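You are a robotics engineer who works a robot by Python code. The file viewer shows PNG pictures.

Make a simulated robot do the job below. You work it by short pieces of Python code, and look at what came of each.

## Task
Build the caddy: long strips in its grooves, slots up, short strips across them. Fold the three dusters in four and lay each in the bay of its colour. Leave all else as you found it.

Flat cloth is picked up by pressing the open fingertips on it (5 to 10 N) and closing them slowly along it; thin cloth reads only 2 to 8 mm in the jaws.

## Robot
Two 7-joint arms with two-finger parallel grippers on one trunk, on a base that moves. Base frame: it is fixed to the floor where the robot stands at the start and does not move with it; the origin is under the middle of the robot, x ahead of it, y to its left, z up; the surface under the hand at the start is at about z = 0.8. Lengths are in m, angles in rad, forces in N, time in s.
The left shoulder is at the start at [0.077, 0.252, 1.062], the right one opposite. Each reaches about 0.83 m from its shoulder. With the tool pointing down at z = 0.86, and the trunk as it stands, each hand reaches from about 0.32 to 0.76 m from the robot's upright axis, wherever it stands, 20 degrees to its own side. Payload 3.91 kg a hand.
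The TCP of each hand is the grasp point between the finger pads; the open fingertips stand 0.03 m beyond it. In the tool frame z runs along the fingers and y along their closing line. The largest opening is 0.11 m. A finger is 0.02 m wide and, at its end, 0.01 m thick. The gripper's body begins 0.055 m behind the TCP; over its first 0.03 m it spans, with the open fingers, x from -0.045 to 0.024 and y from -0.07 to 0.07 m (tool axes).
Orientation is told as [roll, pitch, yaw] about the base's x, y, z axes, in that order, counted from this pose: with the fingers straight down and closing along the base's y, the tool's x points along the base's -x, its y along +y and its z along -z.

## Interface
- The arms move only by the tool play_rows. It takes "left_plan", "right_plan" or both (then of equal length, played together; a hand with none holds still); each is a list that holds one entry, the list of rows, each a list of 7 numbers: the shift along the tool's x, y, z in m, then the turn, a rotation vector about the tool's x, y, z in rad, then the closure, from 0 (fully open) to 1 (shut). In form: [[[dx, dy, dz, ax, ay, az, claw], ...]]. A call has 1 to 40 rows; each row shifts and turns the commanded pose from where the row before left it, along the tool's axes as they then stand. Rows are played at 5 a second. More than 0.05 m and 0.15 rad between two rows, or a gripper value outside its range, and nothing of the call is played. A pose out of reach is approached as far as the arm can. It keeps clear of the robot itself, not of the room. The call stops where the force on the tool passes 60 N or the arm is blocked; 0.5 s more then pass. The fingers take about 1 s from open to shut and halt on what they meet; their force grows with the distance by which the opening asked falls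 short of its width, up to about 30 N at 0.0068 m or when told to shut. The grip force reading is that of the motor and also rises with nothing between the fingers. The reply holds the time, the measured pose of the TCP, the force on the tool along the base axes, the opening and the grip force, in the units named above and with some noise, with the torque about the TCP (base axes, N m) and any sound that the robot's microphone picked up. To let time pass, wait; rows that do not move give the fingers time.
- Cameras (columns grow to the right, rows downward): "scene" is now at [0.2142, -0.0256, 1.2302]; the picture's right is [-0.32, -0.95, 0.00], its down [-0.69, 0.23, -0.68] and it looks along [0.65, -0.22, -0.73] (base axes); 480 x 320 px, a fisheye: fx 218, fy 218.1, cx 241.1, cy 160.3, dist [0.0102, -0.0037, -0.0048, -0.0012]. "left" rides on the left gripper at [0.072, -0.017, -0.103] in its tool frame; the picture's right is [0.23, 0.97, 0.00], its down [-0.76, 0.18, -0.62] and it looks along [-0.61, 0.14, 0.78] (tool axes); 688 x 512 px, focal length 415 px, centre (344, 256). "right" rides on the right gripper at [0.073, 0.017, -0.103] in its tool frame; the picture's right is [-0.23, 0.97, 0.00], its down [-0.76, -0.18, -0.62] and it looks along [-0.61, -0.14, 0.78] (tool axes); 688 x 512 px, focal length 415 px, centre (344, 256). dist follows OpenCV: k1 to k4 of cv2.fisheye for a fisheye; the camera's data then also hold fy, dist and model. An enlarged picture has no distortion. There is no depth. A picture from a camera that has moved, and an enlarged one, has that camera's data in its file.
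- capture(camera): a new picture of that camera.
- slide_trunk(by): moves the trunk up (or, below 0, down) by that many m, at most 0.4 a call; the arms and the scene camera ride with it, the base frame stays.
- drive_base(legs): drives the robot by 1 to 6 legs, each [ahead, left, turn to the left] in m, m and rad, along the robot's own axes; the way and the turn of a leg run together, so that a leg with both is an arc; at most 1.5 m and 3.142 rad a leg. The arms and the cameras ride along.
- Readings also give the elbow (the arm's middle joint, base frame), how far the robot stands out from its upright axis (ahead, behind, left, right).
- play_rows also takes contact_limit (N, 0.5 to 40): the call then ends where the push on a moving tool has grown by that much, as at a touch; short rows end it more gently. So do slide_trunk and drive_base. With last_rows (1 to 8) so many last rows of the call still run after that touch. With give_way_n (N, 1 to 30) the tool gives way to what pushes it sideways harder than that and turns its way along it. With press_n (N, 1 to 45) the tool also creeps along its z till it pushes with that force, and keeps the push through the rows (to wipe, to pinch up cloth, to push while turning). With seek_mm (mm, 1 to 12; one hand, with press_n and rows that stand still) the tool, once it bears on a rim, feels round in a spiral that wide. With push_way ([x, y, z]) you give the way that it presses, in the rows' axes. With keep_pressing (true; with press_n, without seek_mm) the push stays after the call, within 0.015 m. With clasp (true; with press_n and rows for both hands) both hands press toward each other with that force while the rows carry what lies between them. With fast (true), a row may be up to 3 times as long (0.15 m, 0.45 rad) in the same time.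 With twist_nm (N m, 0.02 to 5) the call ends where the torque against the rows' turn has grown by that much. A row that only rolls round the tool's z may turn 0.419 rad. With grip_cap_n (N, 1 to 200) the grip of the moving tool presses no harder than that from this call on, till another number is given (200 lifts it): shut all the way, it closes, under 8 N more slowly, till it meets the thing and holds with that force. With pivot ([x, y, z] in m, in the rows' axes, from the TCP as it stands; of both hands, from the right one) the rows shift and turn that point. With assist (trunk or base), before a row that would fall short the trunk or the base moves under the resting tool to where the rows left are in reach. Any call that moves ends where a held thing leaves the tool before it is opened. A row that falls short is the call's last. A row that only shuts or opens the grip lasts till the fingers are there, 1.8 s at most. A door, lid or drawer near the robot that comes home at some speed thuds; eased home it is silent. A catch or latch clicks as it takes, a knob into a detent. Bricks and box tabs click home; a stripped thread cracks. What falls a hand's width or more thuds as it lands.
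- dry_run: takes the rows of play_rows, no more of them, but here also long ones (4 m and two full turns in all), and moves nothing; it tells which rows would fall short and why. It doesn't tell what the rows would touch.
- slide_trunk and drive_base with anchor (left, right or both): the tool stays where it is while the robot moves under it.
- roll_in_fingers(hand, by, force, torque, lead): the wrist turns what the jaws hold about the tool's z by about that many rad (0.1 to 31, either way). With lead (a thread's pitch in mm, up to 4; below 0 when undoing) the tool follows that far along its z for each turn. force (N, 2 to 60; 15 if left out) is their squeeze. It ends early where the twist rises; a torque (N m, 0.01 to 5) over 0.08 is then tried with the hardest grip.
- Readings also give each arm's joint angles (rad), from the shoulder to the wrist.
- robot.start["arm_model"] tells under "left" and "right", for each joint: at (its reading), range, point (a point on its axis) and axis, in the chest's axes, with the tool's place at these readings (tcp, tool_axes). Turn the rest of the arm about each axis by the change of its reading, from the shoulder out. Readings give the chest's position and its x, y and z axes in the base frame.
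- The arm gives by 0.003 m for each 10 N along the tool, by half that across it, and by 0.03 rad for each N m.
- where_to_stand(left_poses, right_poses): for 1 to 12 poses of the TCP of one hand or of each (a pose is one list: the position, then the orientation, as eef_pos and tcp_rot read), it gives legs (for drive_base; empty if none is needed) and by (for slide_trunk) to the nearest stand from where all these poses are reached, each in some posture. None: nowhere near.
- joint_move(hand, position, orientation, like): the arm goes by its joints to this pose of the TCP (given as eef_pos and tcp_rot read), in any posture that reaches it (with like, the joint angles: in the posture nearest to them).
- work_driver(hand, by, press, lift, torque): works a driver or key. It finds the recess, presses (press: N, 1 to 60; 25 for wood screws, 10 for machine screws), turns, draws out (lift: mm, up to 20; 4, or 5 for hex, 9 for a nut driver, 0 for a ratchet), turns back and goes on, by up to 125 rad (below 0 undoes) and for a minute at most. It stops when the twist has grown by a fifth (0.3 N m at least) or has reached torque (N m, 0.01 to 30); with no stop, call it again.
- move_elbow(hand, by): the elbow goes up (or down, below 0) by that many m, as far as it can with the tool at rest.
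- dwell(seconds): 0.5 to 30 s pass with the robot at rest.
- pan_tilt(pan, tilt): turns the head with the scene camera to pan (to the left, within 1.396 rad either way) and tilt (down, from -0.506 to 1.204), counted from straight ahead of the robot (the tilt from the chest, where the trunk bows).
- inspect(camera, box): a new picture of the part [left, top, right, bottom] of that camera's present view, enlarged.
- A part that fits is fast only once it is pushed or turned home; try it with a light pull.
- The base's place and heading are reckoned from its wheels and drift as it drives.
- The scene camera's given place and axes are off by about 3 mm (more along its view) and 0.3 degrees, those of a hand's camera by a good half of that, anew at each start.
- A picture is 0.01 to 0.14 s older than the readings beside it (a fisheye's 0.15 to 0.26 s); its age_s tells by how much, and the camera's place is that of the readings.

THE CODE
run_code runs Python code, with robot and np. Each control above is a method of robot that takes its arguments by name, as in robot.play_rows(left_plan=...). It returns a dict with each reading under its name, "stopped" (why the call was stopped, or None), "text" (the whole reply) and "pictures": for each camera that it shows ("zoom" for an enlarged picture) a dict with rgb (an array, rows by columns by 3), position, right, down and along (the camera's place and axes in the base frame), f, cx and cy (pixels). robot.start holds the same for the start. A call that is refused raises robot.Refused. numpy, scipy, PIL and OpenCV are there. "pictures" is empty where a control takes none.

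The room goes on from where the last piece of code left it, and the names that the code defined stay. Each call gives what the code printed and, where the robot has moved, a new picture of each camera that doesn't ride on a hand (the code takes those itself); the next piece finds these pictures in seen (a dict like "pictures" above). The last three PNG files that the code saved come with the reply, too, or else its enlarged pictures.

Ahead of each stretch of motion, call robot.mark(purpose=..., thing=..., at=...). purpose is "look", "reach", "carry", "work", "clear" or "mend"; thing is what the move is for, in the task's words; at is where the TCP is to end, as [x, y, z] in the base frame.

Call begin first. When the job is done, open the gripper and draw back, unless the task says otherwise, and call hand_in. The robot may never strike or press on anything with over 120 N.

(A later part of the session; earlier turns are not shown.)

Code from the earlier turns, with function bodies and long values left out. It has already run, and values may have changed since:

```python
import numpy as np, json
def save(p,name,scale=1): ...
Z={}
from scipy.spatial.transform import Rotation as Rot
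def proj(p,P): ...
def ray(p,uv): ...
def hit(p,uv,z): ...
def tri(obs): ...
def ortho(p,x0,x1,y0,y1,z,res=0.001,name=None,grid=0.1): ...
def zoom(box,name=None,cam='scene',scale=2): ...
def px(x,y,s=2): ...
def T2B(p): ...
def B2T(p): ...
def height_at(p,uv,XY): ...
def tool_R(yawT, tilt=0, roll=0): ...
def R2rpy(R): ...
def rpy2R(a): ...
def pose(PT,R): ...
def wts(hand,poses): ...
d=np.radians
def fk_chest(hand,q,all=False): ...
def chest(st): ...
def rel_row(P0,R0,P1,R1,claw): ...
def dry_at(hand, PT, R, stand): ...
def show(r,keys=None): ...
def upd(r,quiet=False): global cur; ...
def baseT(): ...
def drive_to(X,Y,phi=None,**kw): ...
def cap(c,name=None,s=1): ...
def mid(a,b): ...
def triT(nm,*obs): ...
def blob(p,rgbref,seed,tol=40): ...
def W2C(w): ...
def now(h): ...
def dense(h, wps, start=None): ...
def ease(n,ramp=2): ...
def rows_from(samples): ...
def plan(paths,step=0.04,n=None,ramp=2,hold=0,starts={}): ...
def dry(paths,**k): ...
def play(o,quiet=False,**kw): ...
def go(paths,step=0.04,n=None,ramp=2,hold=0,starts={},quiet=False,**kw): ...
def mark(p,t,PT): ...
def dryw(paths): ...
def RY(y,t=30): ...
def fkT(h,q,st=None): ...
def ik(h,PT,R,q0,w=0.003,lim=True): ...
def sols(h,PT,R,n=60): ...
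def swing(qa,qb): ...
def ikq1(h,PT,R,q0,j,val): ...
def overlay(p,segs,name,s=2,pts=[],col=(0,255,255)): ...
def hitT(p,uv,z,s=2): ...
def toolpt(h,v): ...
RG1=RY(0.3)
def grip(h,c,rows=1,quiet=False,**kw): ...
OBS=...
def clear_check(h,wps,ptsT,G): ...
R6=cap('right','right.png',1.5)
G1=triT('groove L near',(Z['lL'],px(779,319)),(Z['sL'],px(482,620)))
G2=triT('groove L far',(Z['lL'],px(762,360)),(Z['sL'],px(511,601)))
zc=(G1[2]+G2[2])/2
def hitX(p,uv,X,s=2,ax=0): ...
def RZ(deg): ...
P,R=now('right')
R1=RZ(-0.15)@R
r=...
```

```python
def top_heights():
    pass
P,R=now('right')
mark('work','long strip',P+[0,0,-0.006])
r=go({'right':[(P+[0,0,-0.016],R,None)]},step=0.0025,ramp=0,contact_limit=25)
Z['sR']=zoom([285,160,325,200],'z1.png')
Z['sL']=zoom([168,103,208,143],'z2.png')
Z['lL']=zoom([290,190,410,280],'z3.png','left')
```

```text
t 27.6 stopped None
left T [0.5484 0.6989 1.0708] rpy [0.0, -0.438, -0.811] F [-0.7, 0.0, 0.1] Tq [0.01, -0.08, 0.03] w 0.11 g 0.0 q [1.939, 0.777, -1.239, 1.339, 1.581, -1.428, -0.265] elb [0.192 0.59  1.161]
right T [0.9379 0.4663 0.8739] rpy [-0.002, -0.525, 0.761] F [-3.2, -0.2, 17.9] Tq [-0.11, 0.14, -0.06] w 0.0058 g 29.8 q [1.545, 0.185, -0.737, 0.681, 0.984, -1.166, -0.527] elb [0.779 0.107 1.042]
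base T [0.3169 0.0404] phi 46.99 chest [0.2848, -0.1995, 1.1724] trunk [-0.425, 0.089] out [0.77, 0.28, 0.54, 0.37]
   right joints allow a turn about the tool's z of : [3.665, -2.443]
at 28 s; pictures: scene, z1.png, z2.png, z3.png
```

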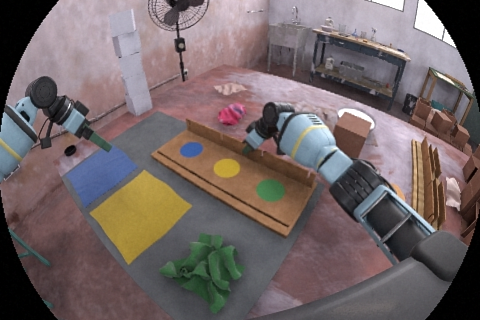

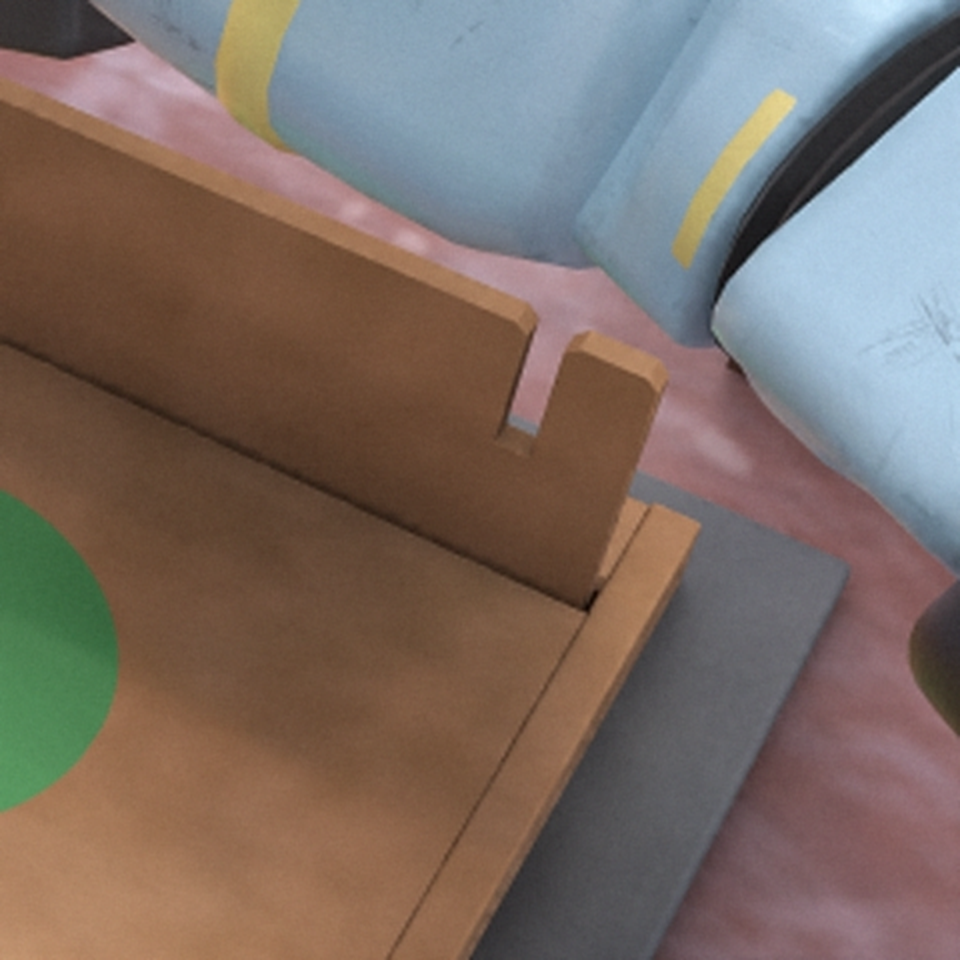

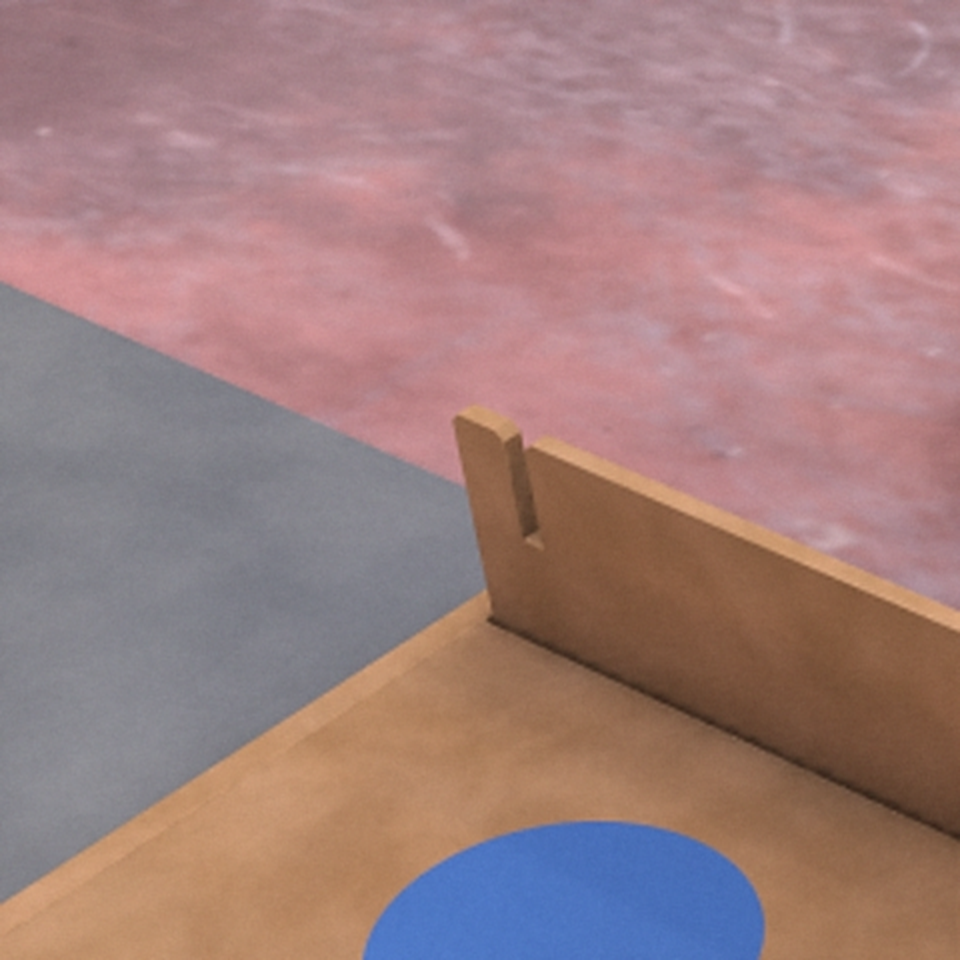

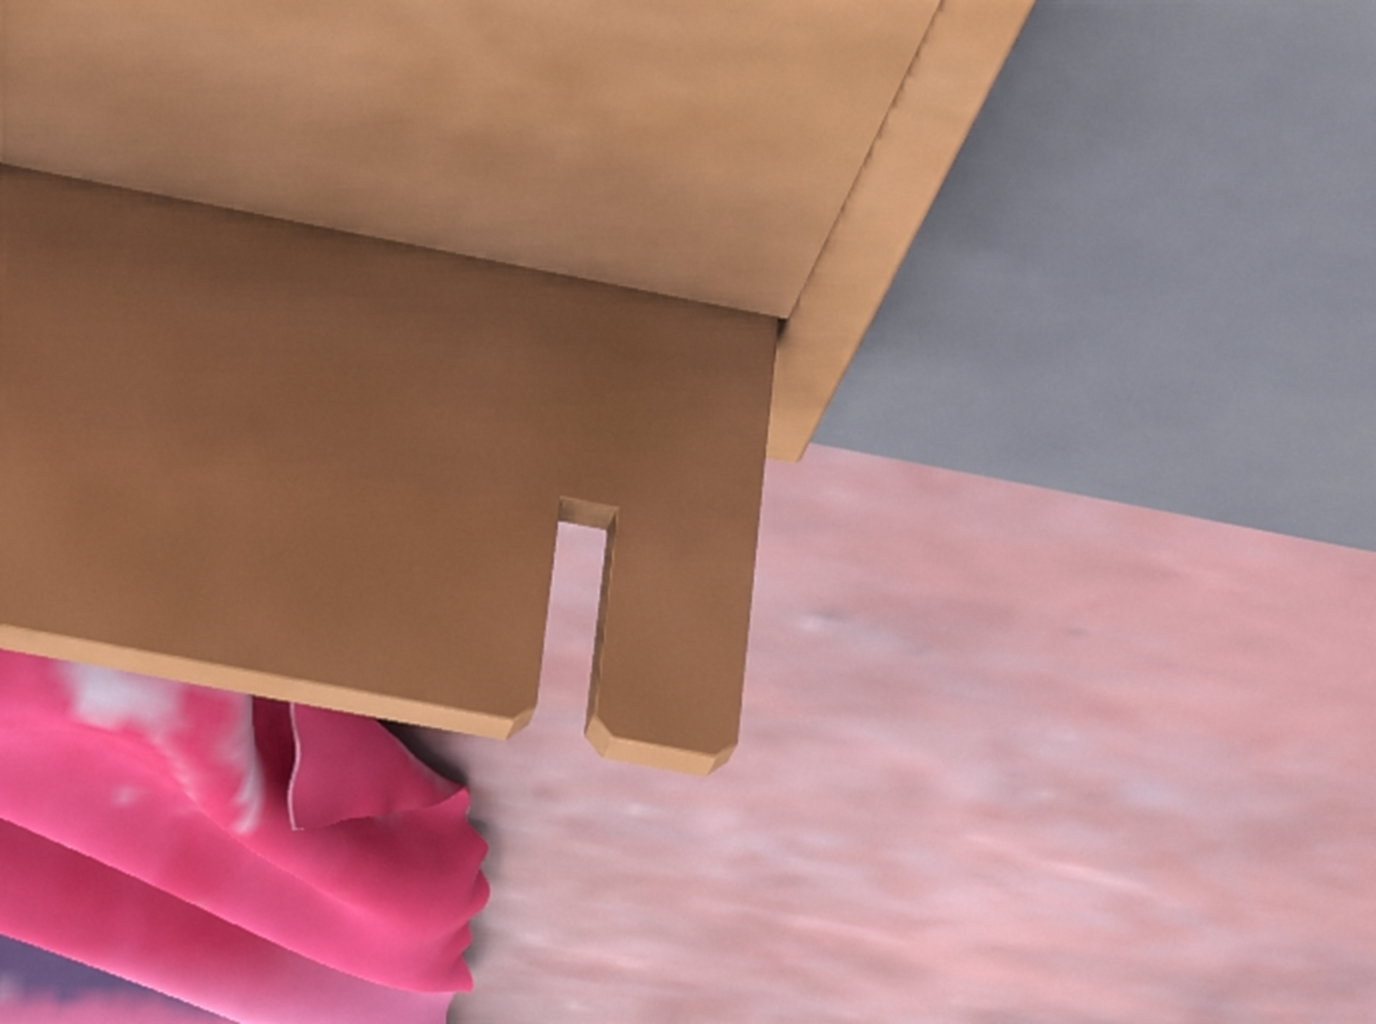

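```python
A=triT('slot bottom L',(Z['lL'],px(618,507)),(Z['sL'],px(523,539)))
A=triT('top L',(Z['lL'],px(708,756)),(Z['sL'],px(461,413)))
G=triT('groove L',(Z['lL'],px(787,319)),(Z['sL'],px(488,621)))
print('L top above base',A[2]-G[2],'X off',A[0]-G[0])
g=hitT(Z['sR'],(585,613),0.827); print(g)
for dx in [0.0015,0.0025,0.0035]:
    print(dx,'R top',hitX(Z['sR'],(650,373),g[0]+dx)[2]-0.827,'slot bottom',hitX(Z['sR'],(531,456),g[0]+dx)[2]-0.827)
g=hitT(Z['sL'],(488,621),0.827)
for dx in [0.0015,0.0025,0.0035]:
    print(dx,'L top',hitX(Z['sL'],(461,413),g[0]+dx)[2]-0.827,'slot bottom',hitX(Z['sL'],(523,539),g[0]+dx)[2]-0.827)
```

```text
slot bottom L [0.9269 0.7574 0.8563] [array([ 2.1, 14. ]), array([0.5, 7.1])]
top L [0.9274 0.7714 0.8865] [array([ 2.2, 13.2]), array([0.8, 6.7])]
groove L [0.9255 0.7753 0.8261] [array([ 1.8, 12.8]), array([0.3, 6.4])]
L top above base 0.060408131338505866 X off 0.0019114552268548746
[0.9305 0.2274 0.827 ]
0.0015 R top 0.061588162143946246 slot bottom 0.030524049934804287
0.0025 R top 0.060637815128800066 slot bottom 0.029509119848577514
0.0035 R top 0.059687468113653885 slot bottom 0.02849418976235052
0.0015 L top 0.06083492622601727 slot bottom 0.030380056131235733
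0.0025 L top 0.0598792802521374 slot bottom 0.029360845418182402
0.0035 L top 0.05892363427825753 slot bottom 0.02834163470512896
at 28 s; pictures: none, as the robot has not moved
```

```python
def shift_row(h,dT,c): 
    P,R=now(h); return [float(x) for x in R.T@T2B(dT)]+[0,0,0,float(c)]
mark('clear','long strip',P+[0,0,0.0])
play({'right':[shift_row('right',[0,0,0.011],1.0),[0,0,0,0,0,0,W2C(0.022)]]})
P,R=now('right')
w=[(P+[0,-0.008,0.06],R,None),([0.95,0.40,1.06],RY(82),None),([1.04,0.17,1.115],RY(50),None),([1.16,-0.12,1.05],RY(8),None),([1.21,-0.205,0.96],RG1,None),([1.217,-0.209,0.935],RG1,None)]
hand_pts=[toolpt('right',v) for v in [(0,0,0.03),(0.024,0.08,-0.055),(0.024,-0.08,-0.055),(-0.045,0.08,-0.055),(-0.045,-0.08,-0.055),(0.095,0.017,-0.09)]]
clear_check('right',w,hand_pts,(P,R))
o=dry({'right':w},step=0.042)
```

```text
t 28.6 stopped None
left T [0.5495 0.7    1.0708] rpy [-0.002, -0.438, -0.811] F [-0.5, 0.0, 0.1] Tq [0.02, -0.07, 0.02] w 0.11 g 0.1 q [1.941, 0.777, -1.239, 1.339, 1.581, -1.429, -0.265] elb [0.192 0.59  1.161]
right T [0.9389 0.4652 0.8733] rpy [0.006, -0.522, 0.756] F [-1.1, -0.4, 2.1] Tq [-0.07, -0.03, -0.03] w 0.0218 g 0.0 q [1.543, 0.192, -0.733, 0.693, 0.984, -1.176, -0.522] elb [0.781 0.106 1.041]
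base T [0.3168 0.0405] phi 46.99 chest [0.2867, -0.2, 1.1721] trunk [-0.425, 0.089] out [0.77, 0.28, 0.54, 0.37]
   right joints allow a turn about the tool's z of : [3.665, -2.443]
{'small': np.float64(0.06), 'stack1': np.float64(0.179), 'stack3': np.float64(0.131), 'sponge': np.float64(0.103), 'bowl': np.float64(0.257)}
rows 24
every row is in reach
at 29 s; pictures: scene
```

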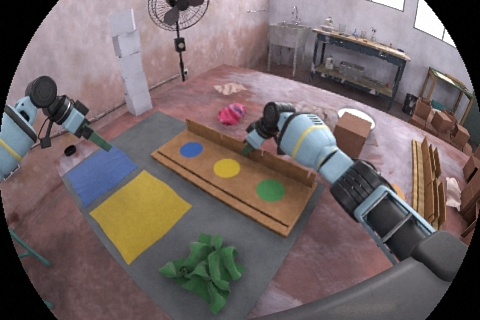

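```python
mark('reach','second long strip',[1.217,-0.209,0.935])
play(o)
R7=cap('right','right.png',1.5)
Z['a']=zoom([250,0,410,120],'z1.png','right')
Z['b']=zoom([300,200,420,320],'z2.png','right')
```

```text
t 33.7 stopped None
left T [0.5496 0.7    1.0705] rpy [-0.002, -0.438, -0.811] F [-0.2, 0.0, 0.4] Tq [0.01, -0.02, 0.02] w 0.11 g 0.2 q [1.941, 0.777, -1.239, 1.339, 1.581, -1.429, -0.265] elb [0.192 0.59  1.161]
right T [ 1.2165 -0.2092  0.9363] rpy [-0.002, -0.529, -0.806] F [-1.0, 0.1, 0.4] Tq [0.0, -0.11, 0.05] w 0.0218 g 0.0 q [0.841, 1.281, -0.126, 0.937, 1.042, -1.143, 0.262] elb [ 0.816 -0.257  1.086]
base T [0.3169 0.0404] phi 46.99 chest [0.2867, -0.2001, 1.1722] trunk [-0.425, 0.089] out [0.7, 0.28, 0.54, 0.86]
   right joints allow a turn about the tool's z of : [3.665, -3.316]
at 34 s; pictures: scene, right.png, z1.png, z2.png
```

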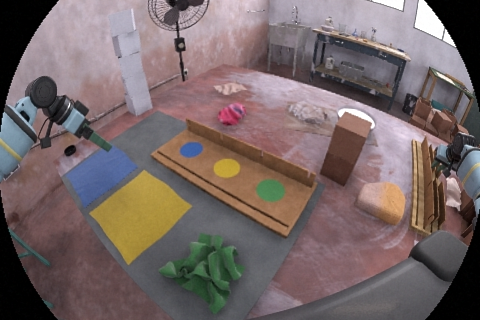

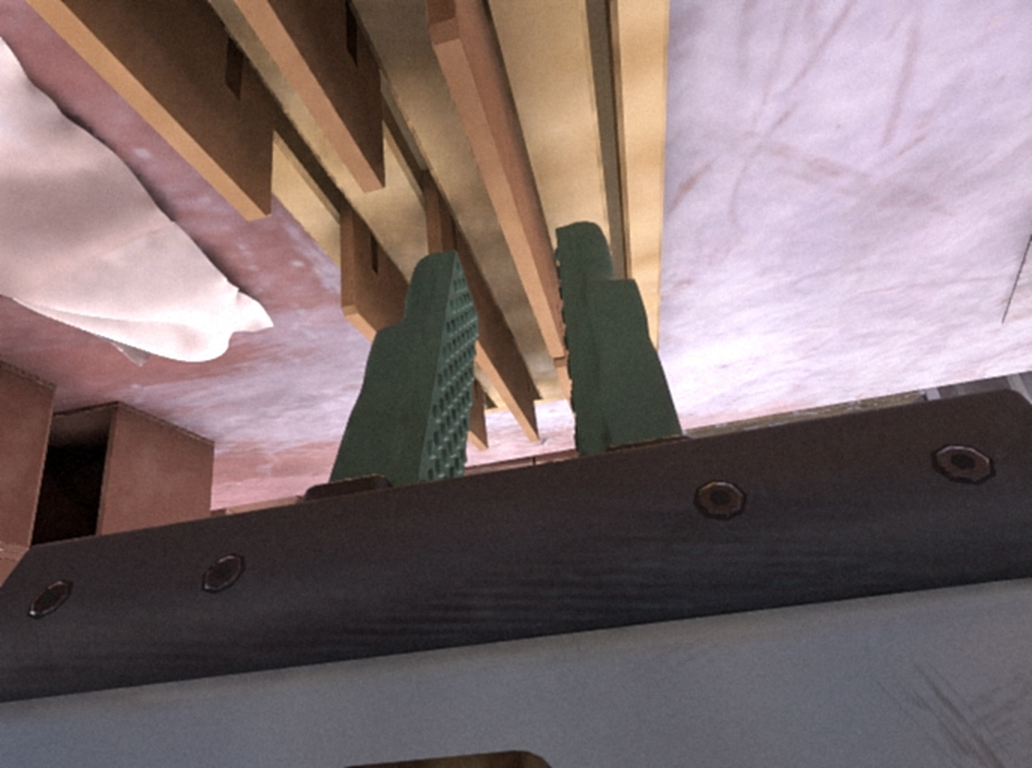

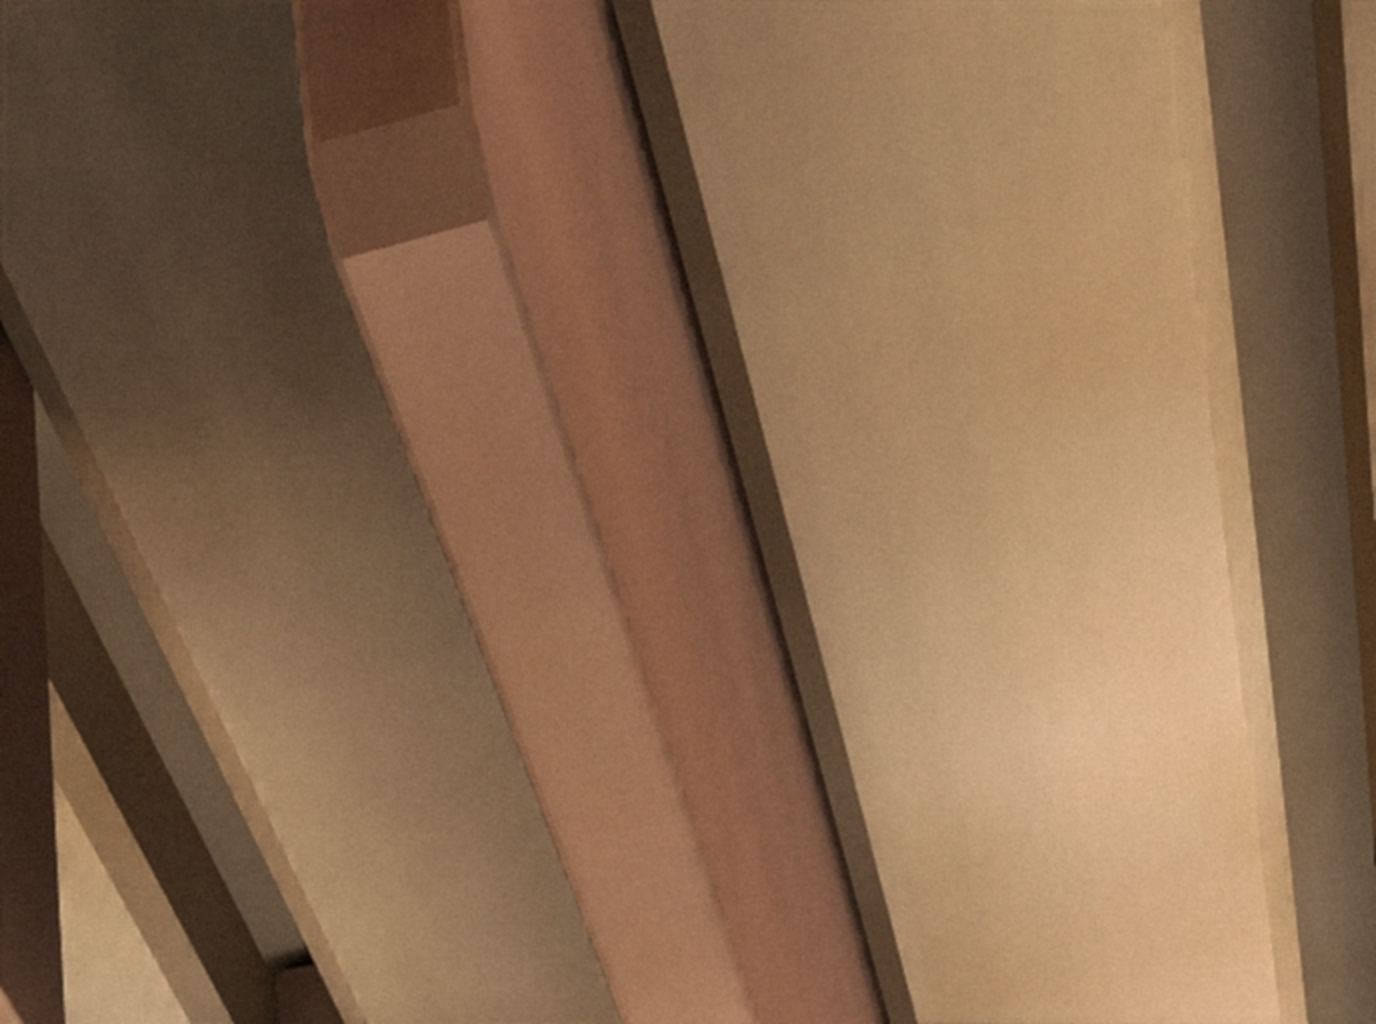

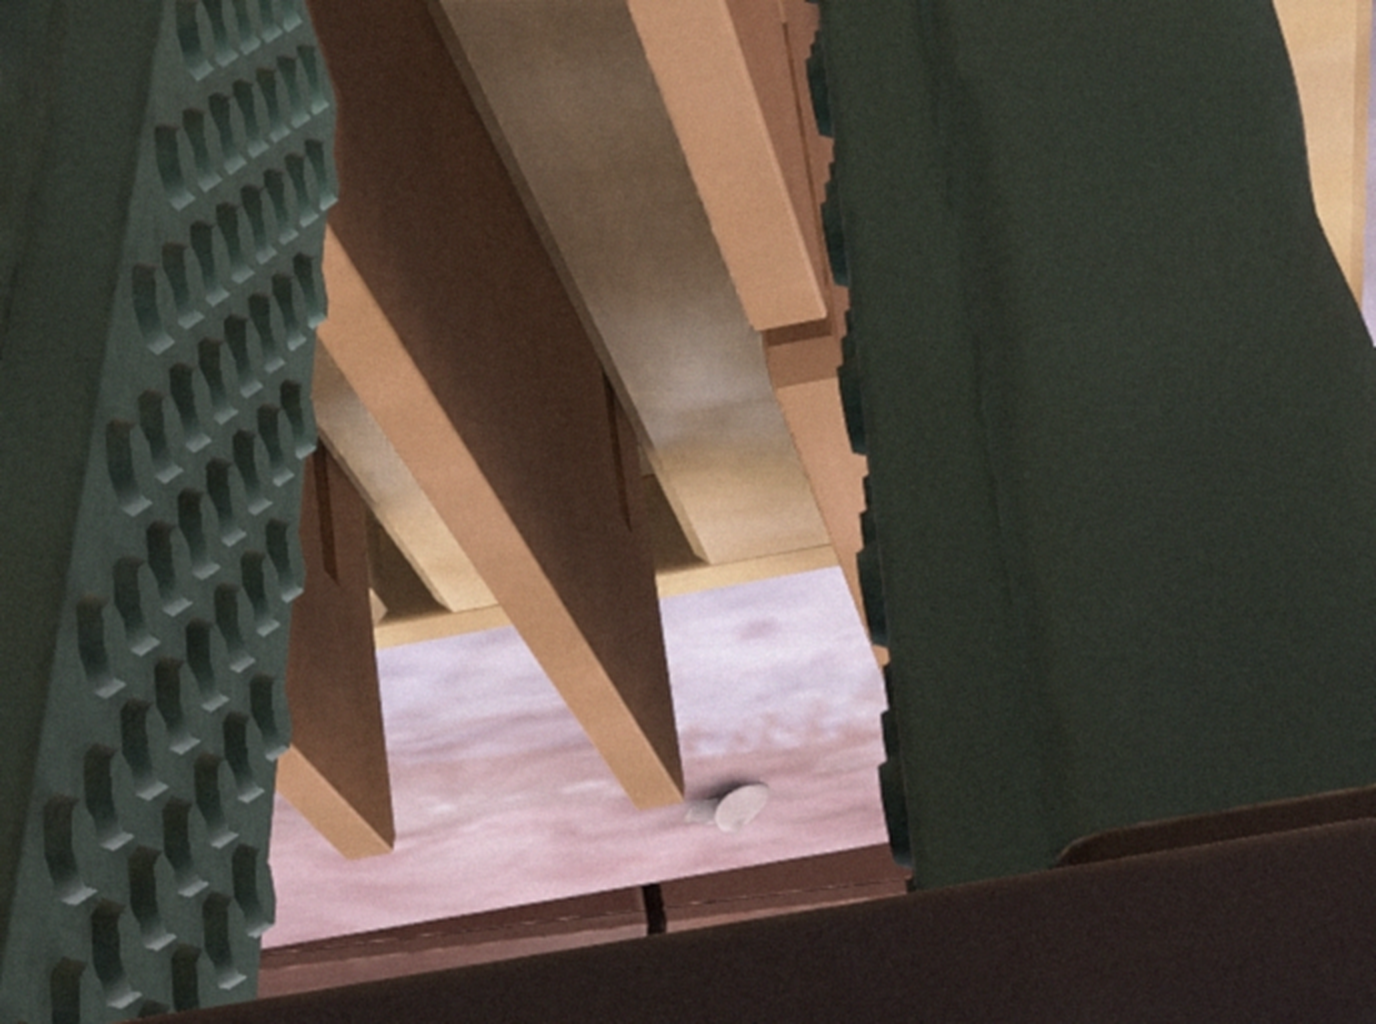

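```python
for z in [0.879,0.881]:
    a1=hitT(Z['a'],(344,259),z); a2=hitT(Z['a'],(487,220),z); b=hitT(Z['b'],mid((776,388),(842,377)),z)
    print(z,(a1+a2)/2,np.linalg.norm(a1-a2),b,b[0]-a1[0])
for z in [0.867,0.869]:
    print(z,'3n far',hitT(R7,mid((364,191),(384,187)),z,1.5),'4n far',hitT(R7,mid((249,219),(269,215)),z,1.5),'4f near',hitT(R7,mid((344,315),(357,312)),z,1.5),'3f far',hitT(Z['b'],mid((639,809),(682,801)),z),'4f far',hitT(Z['b'],mid((349,860),(392,851)),z))
```

```text
0.879 [ 1.188  -0.2099  0.879 ] 0.005220753366034011 [ 1.363 -0.209  0.879] 0.17501152861338953
0.881 [ 1.1864 -0.2096  0.881 ] 0.0051256576763066925 [ 1.3582 -0.2087  0.881 ] 0.1718237047770801
0.867 3n far [ 1.237  -0.2458  0.867 ] 4n far [ 1.2376 -0.282   0.867 ] 4f near [ 1.3007 -0.2826  0.867 ] 3f far [ 1.5154 -0.245   0.867 ] 4f far [ 1.5166 -0.282   0.867 ]
0.869 3n far [ 1.2347 -0.2449  0.869 ] 4n far [ 1.2354 -0.2805  0.869 ] 4f near [ 1.2974 -0.2811  0.869 ] 3f far [ 1.5086 -0.2441  0.869 ] 4f far [ 1.5098 -0.2805  0.869 ]
at 34 s; pictures: none, as the robot has not moved
```

```python
mark('reach','second long strip',[1.2355,-0.21,0.870])
go({'right':[([1.227,-0.21,0.90],RG1,None),([1.2355,-0.21,0.870],RG1,None)]},step=0.025,quiet=True)
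grip('right',1.0)
GP,GR=now('right')
stripT=[[x,-0.21,z] for x in np.linspace(0.99,1.546,30) for z in (0.808,0.88)]
OBS['farstrip']=([0.933,0.22,0.8],[0.943,0.78,0.885])
RC=RY(90.1)
w=[(GP+[-0.002,0,0.03],RG1,None),([1.215,-0.205,0.98],RG1,None),([1.15,-0.12,1.10],RY(10),None),([0.99,0.15,1.135],RY(54),None),([0.82,0.40,1.06],RY(86),None),([0.77,0.464,0.95],RC,None),([0.767,0.4655,0.899],RC,None)]
clear_check('right',w,stripT,(GP,GR))
o=dry({'right':w},step=0.04,ramp=3,hold=1)
```

```text
t 35.5 stopped None
left T [0.5495 0.6997 1.0706] rpy [-0.002, -0.438, -0.812] F [-0.3, 0.2, 0.4] Tq [0.0, -0.02, 0.01] w 0.11 g 0.1 q [1.941, 0.777, -1.239, 1.339, 1.581, -1.429, -0.265] elb [0.192 0.59  1.161]
right T [ 1.2347 -0.2109  0.8697] rpy [0.002, -0.522, -0.812] F [-2.9, -0.7, 0.3] Tq [-0.09, -0.02, 0.02] w 0.0058 g 30.1 q [1.063, 1.117, -0.211, 0.623, 0.939, -1.019, 0.08] elb [ 0.832 -0.208  1.06 ]
base T [0.3169 0.0404] phi 46.99 chest [0.2864, -0.2001, 1.1722] trunk [-0.425, 0.089] out [0.7, 0.28, 0.54, 0.87]
   left_mean force : [-0.25, 0.13, 0.42]
   right_mean force : [-1.72, -0.29, 0.52]
   right joints allow a turn about the tool's z of : [3.142, -3.142]
{'small': np.float64(0.043), 'stack1': np.float64(0.214), 'stack3': np.float64(0.21), 'sponge': np.float64(0.108), 'bowl': np.float64(0.153), 'farstrip': np.float64(0.139)}
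rows 31
every row is in reach
at 36 s; pictures: scene
```

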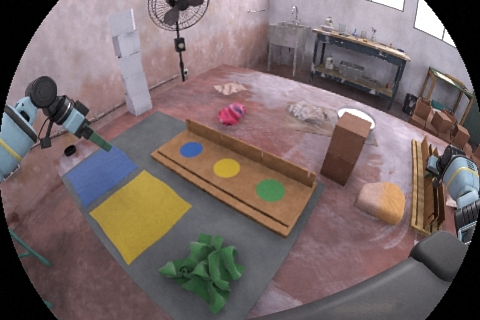

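```python
w[2]=([1.15,-0.125,1.115],RY(10),None); w[3]=([0.99,0.15,1.15],RY(54),None)
mark('carry','second long strip',[0.767,0.4655,0.899])
go({'right':w},step=0.04,ramp=3,hold=1)
def zoom_at(PT,half,name,cam='scene',scale=2,base=None):
    p=base or cap(cam); u,v=proj(p,T2B(PT)); W,H=p['rgb'].shape[1],p['rgb'].shape[0]
    hx=half if cam=='scene' else half*4/3
    u=np.clip(u,hx,W-hx); v=np.clip(v,half,H-half)
    return zoom([u-hx,v-half,u+hx,v+half],name,cam,scale)
Z['sR']=zoom_at([0.767,0.24,0.85],22,'z1.png')
Z['sL']=zoom_at([0.767,0.76,0.85],20,'z2.png')
Z['lL']=zoom_at([0.767,0.765,0.865],62,'z3.png','left')
R8=cap('right')
```

```text
t 42.6 stopped None
left T [0.5496 0.7    1.0704] rpy [-0.002, -0.438, -0.812] F [0.0, 0.0, 0.4] Tq [0.03, 0.01, 0.0] w 0.11 g 0.0 q [1.939, 0.777, -1.239, 1.337, 1.581, -1.428, -0.265] elb [0.192 0.59  1.161]
right T [0.7677 0.4669 0.8974] rpy [-0.005, -0.522, 0.759] F [-1.0, -0.5, 0.2] Tq [-0.08, 0.02, -0.02] w 0.0058 g 29.5 q [1.415, 0.286, -0.988, 1.422, 0.874, -1.311, 0.131] elb [0.782 0.07  1.001]
base T [0.3169 0.0404] phi 46.99 chest [0.2864, -0.1998, 1.1729] trunk [-0.425, 0.089] out [0.7, 0.28, 0.54, 0.4]
   right joints allow a turn about the tool's z of : [3.491, -3.316]
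at 43 s; pictures: scene, z1.png, z2.png, z3.png
```

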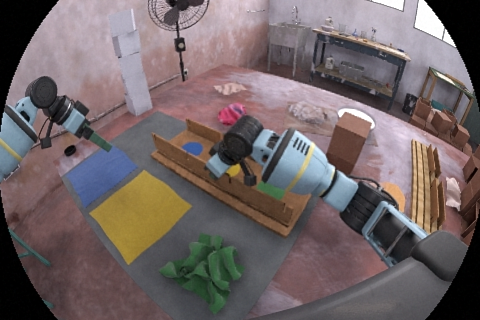

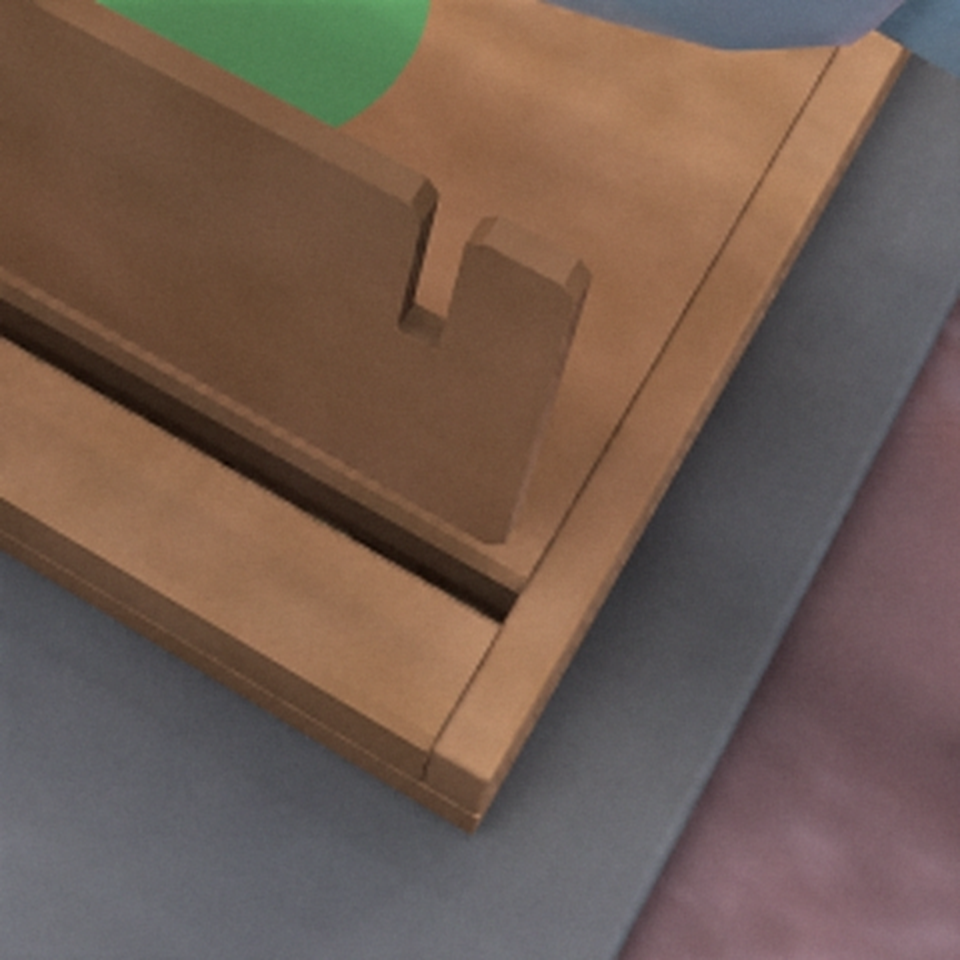

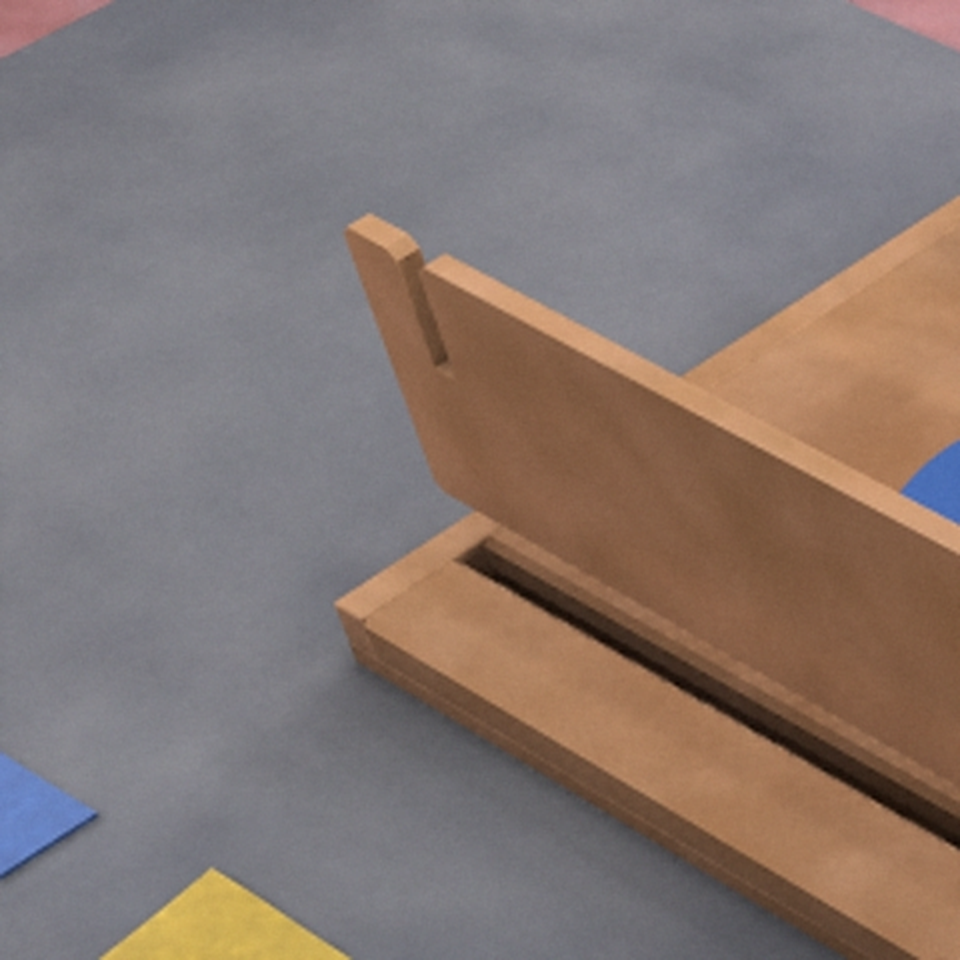

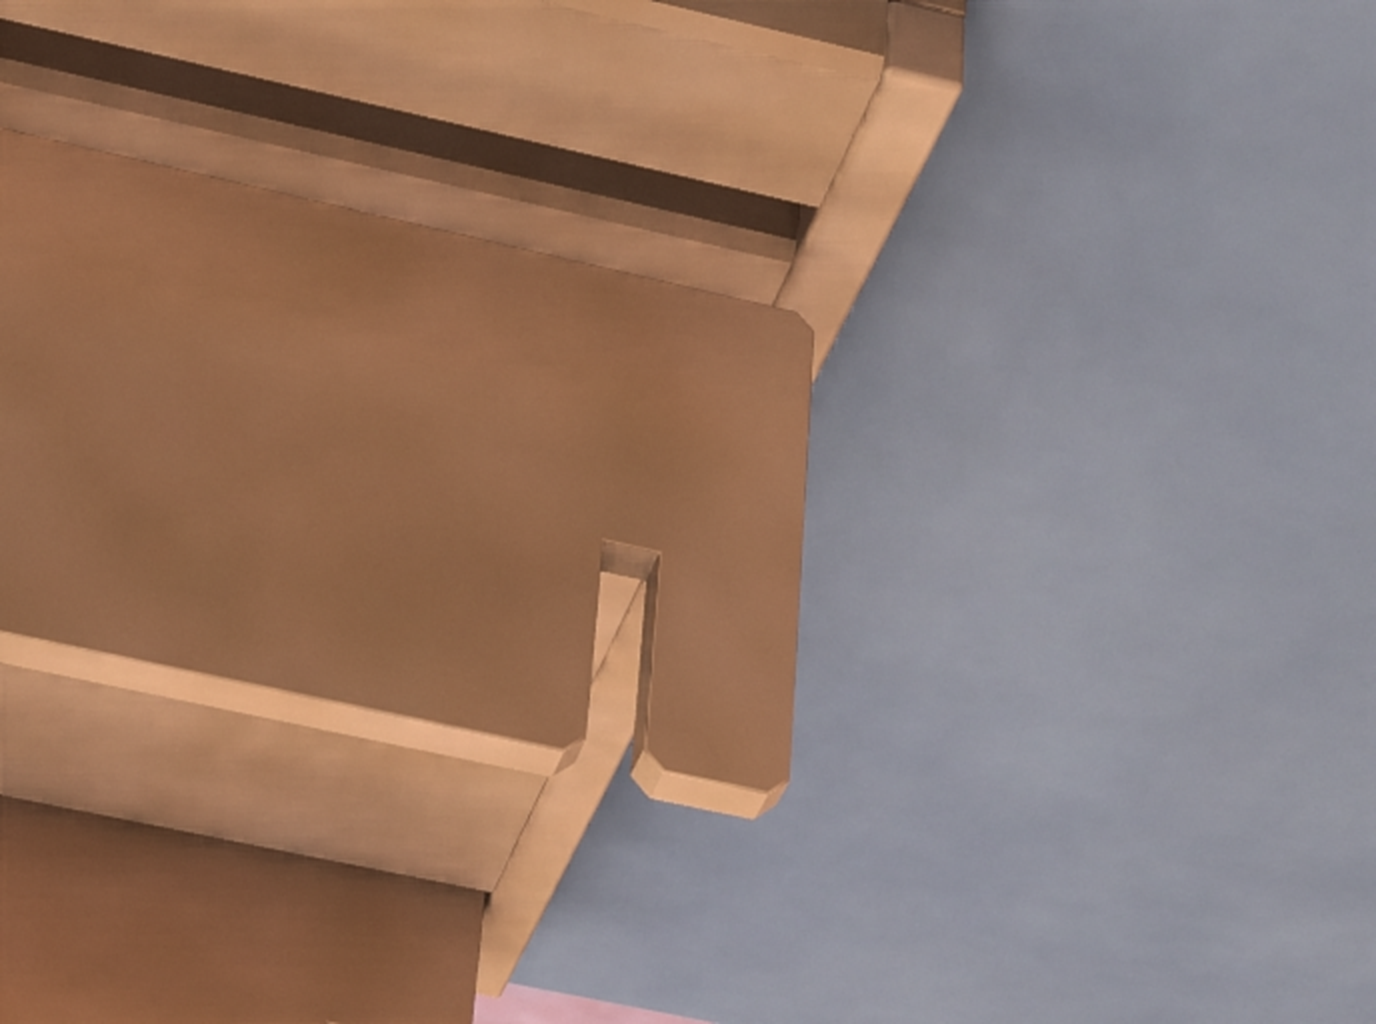

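```python
A=triT('strip L bottom',(Z['lL'],px(797,311)),(Z['sL'],px(448,493)))
A2=triT('strip L chamf',(Z['lL'],px(814,333)),(Z['sL'],px(435,477)))
A3=triT('strip L slot bottom',(Z['lL'],px(661,551)),(Z['sL'],px(435,366)))
G1=triT('groove L near',(Z['lL'],px(817,207)),(Z['sL'],px(455,560)))
G2=triT('groove L far',(Z['lL'],px(791,264)),(Z['sL'],px(487,536)))
print('scene L groove',hitT(Z['sL'],(455,560),0.827),hitT(Z['sL'],(487,536),0.827))
print('scene R groove',hitT(Z['sR'],(504,624),0.827),hitT(Z['sR'],(528,581),0.827))
for X in [0.758,0.760,0.762,0.764]:
    print(X,'R bottom',hitX(Z['sR'],(485,543),X),'chamf',hitX(Z['sR'],(505,539),X),'top',hitX(Z['sR'],(563,286),X),'L bottom',hitX(Z['sL'],(448,493),X))
Z['rz']=zoom([250,0,450,165],'z1.png','right'); save(R8,'z2.png',1.5)
```

```text
strip L bottom [0.7596 0.7752 0.8413] [array([ 1.1, 17.2]), array([-0.9,  9.4])]
strip L chamf [0.7591 0.7774 0.8449] [array([ 1.2, 18. ]), array([-0.8,  9.8])]
strip L slot bottom [0.759  0.7603 0.883 ] [array([ 1.9, 18.6]), array([-0.3, 10.3])]
groove L near [0.7567 0.7761 0.8251] [array([ 0.7, 12.6]), array([-0.8,  6.8])]
groove L far [0.7656 0.7756 0.8264] [array([ 0.8, 11.2]), array([-0.6,  6.1])]
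scene L groove [0.7587 0.7773 0.827 ] [0.7681 0.7782 0.827 ]
scene R groove [0.7616 0.2264 0.827 ] [0.7706 0.2266 0.827 ]
0.758 R bottom [0.758  0.2319 0.8509] chamf [0.758  0.2292 0.8548] top [0.758  0.2313 0.9199] L bottom [0.758  0.7684 0.851 ]
0.76 R bottom [0.76   0.2323 0.8477] chamf [0.76   0.2296 0.8515] top [0.76   0.2317 0.9171] L bottom [0.76   0.7723 0.8478]
0.762 R bottom [0.762  0.2328 0.8444] chamf [0.762  0.23   0.8483] top [0.762  0.2322 0.9143] L bottom [0.762  0.7763 0.8445]
0.764 R bottom [0.764  0.2332 0.8412] chamf [0.764  0.2304 0.8451] top [0.764  0.2326 0.9115] L bottom [0.764  0.7802 0.8413]
at 43 s; pictures: z1.png, z2.png
```

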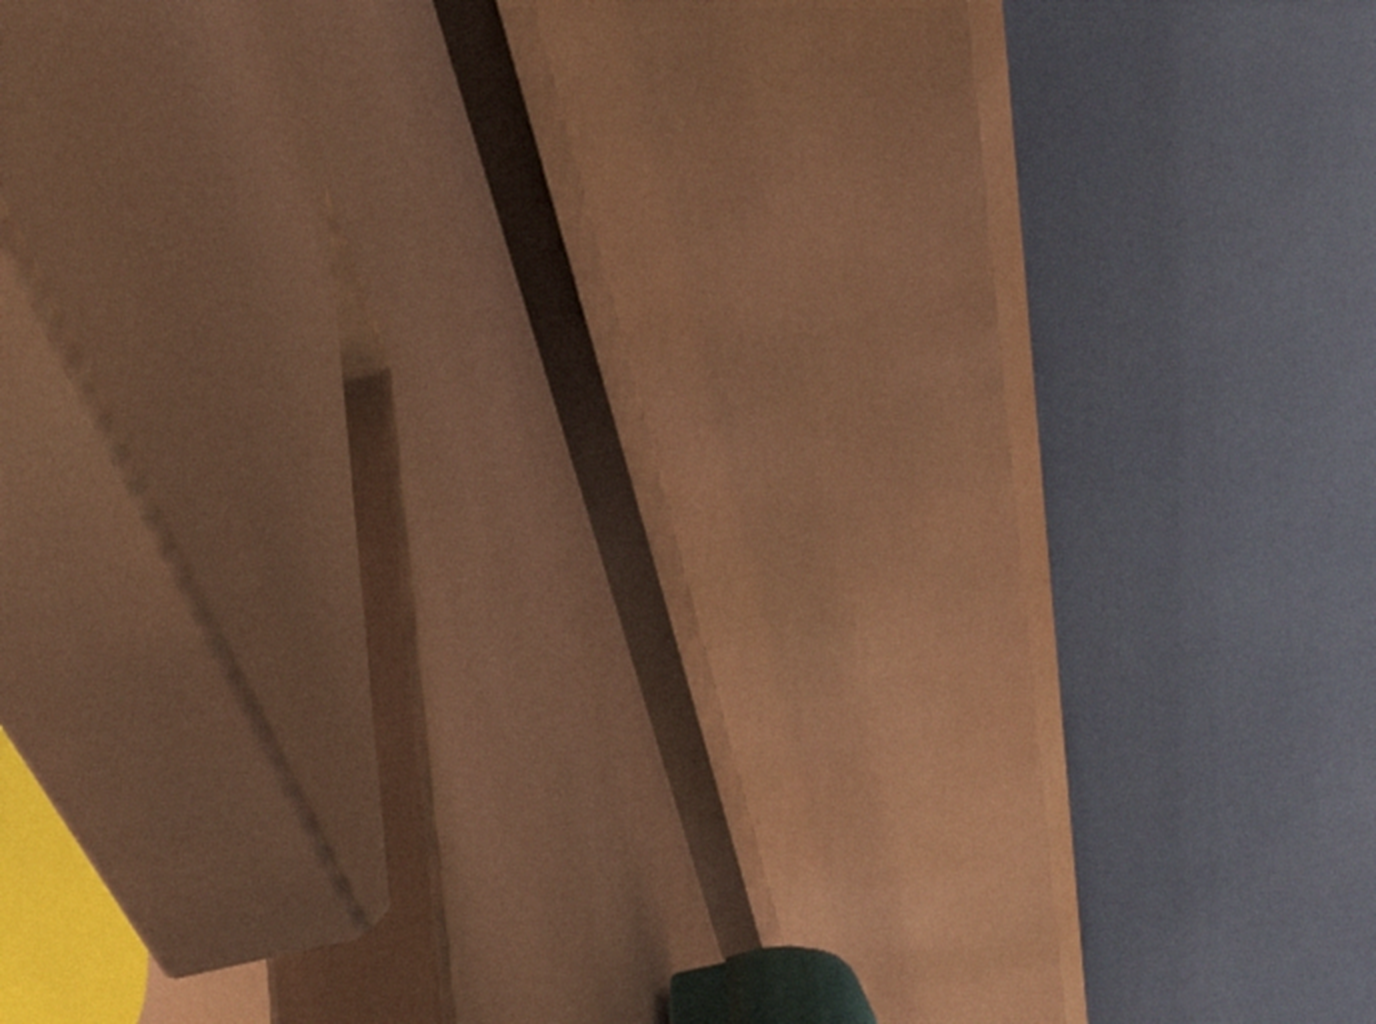

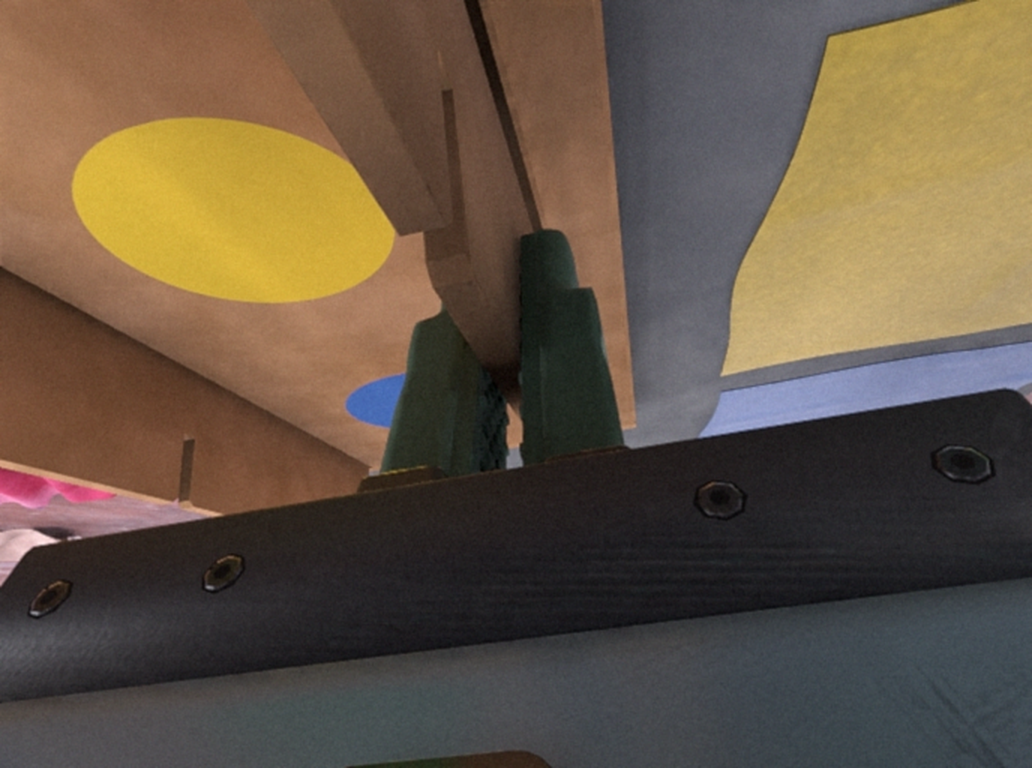

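```python
a=hitT(Z['rz'],(496,0),0.8205); b=hitT(Z['rz'],(762,946),0.8205); print('wall',a,b,np.degrees(np.arctan2(*(b-a)[1::-1])))
a=hitT(Z['rz'],(1002,0),0.8205); b=hitT(Z['rz'],(1087,1023),0.8205); print('edge',a,b,np.degrees(np.arctan2(*(b-a)[1::-1])))
a=hitT(Z['rz'],(434,0),0.836); b=hitT(Z['rz'],(723,958),0.836); print('strip',a,b,np.degrees(np.arctan2(*(b-a)[1::-1])))
P,R=now('right')
mark('carry','second long strip',P+[-0.0003,-0.0027,-0.026])
r=go({'right':[(P+[-0.0003,-0.0027,-0.007],R,None),(P+[-0.0003,-0.0027,-0.040],R,None)]},step=0.004,ramp=0,contact_limit=20)
Z['sR']=zoom_at([0.767,0.24,0.85],22,'z1.png')
Z['sL']=zoom_at([0.767,0.76,0.85],20,'z2.png')
Z['lL']=zoom_at([0.767,0.765,0.865],62,'z3.png','left')
```

```text
wall [0.7624 0.4484 0.8205] [0.762  0.5357 0.8205] 90.23609844430538
edge [0.7358 0.4561 0.8205] [0.7355 0.5574 0.8205] 90.17003271970886
strip [0.7636 0.4364 0.836 ] [0.7636 0.5146 0.836 ] 90.05359383883139
t 45.4 stopped stopped in row 11 (right hand): the force on the tool changed by as much as was asked; the commanded pose now lies on the row's line, as far along as the tool got
left T [0.5492 0.6999 1.0708] rpy [-0.002, -0.438, -0.812] F [-0.9, -0.2, 0.4] Tq [0.05, -0.09, 0.05] w 0.11 g 0.0 q [1.939, 0.777, -1.239, 1.337, 1.581, -1.428, -0.265] elb [0.192 0.59  1.161]
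right T [0.7665 0.4648 0.8728] rpy [-0.003, -0.532, 0.761] F [-1.1, 0.3, 1.5] Tq [0.13, -0.12, -0.04] w 0.0058 g 29.6 q [1.37, 0.288, -0.991, 1.41, 0.85, -1.258, 0.115] elb [0.778 0.063 0.988]
base T [0.3169 0.0405] phi 46.99 chest [0.2861, -0.1996, 1.1727] trunk [-0.426, 0.088] out [0.7, 0.28, 0.54, 0.4]
   right joints allow a turn about the tool's z of : [3.491, -3.316]
   stopped in row 11 (right hand) : the force on the tool changed by as much as was asked; the commanded pose now lies on the row's line, as far along as the tool got
at 45 s; pictures: scene, z1.png, z2.png, z3.png
```

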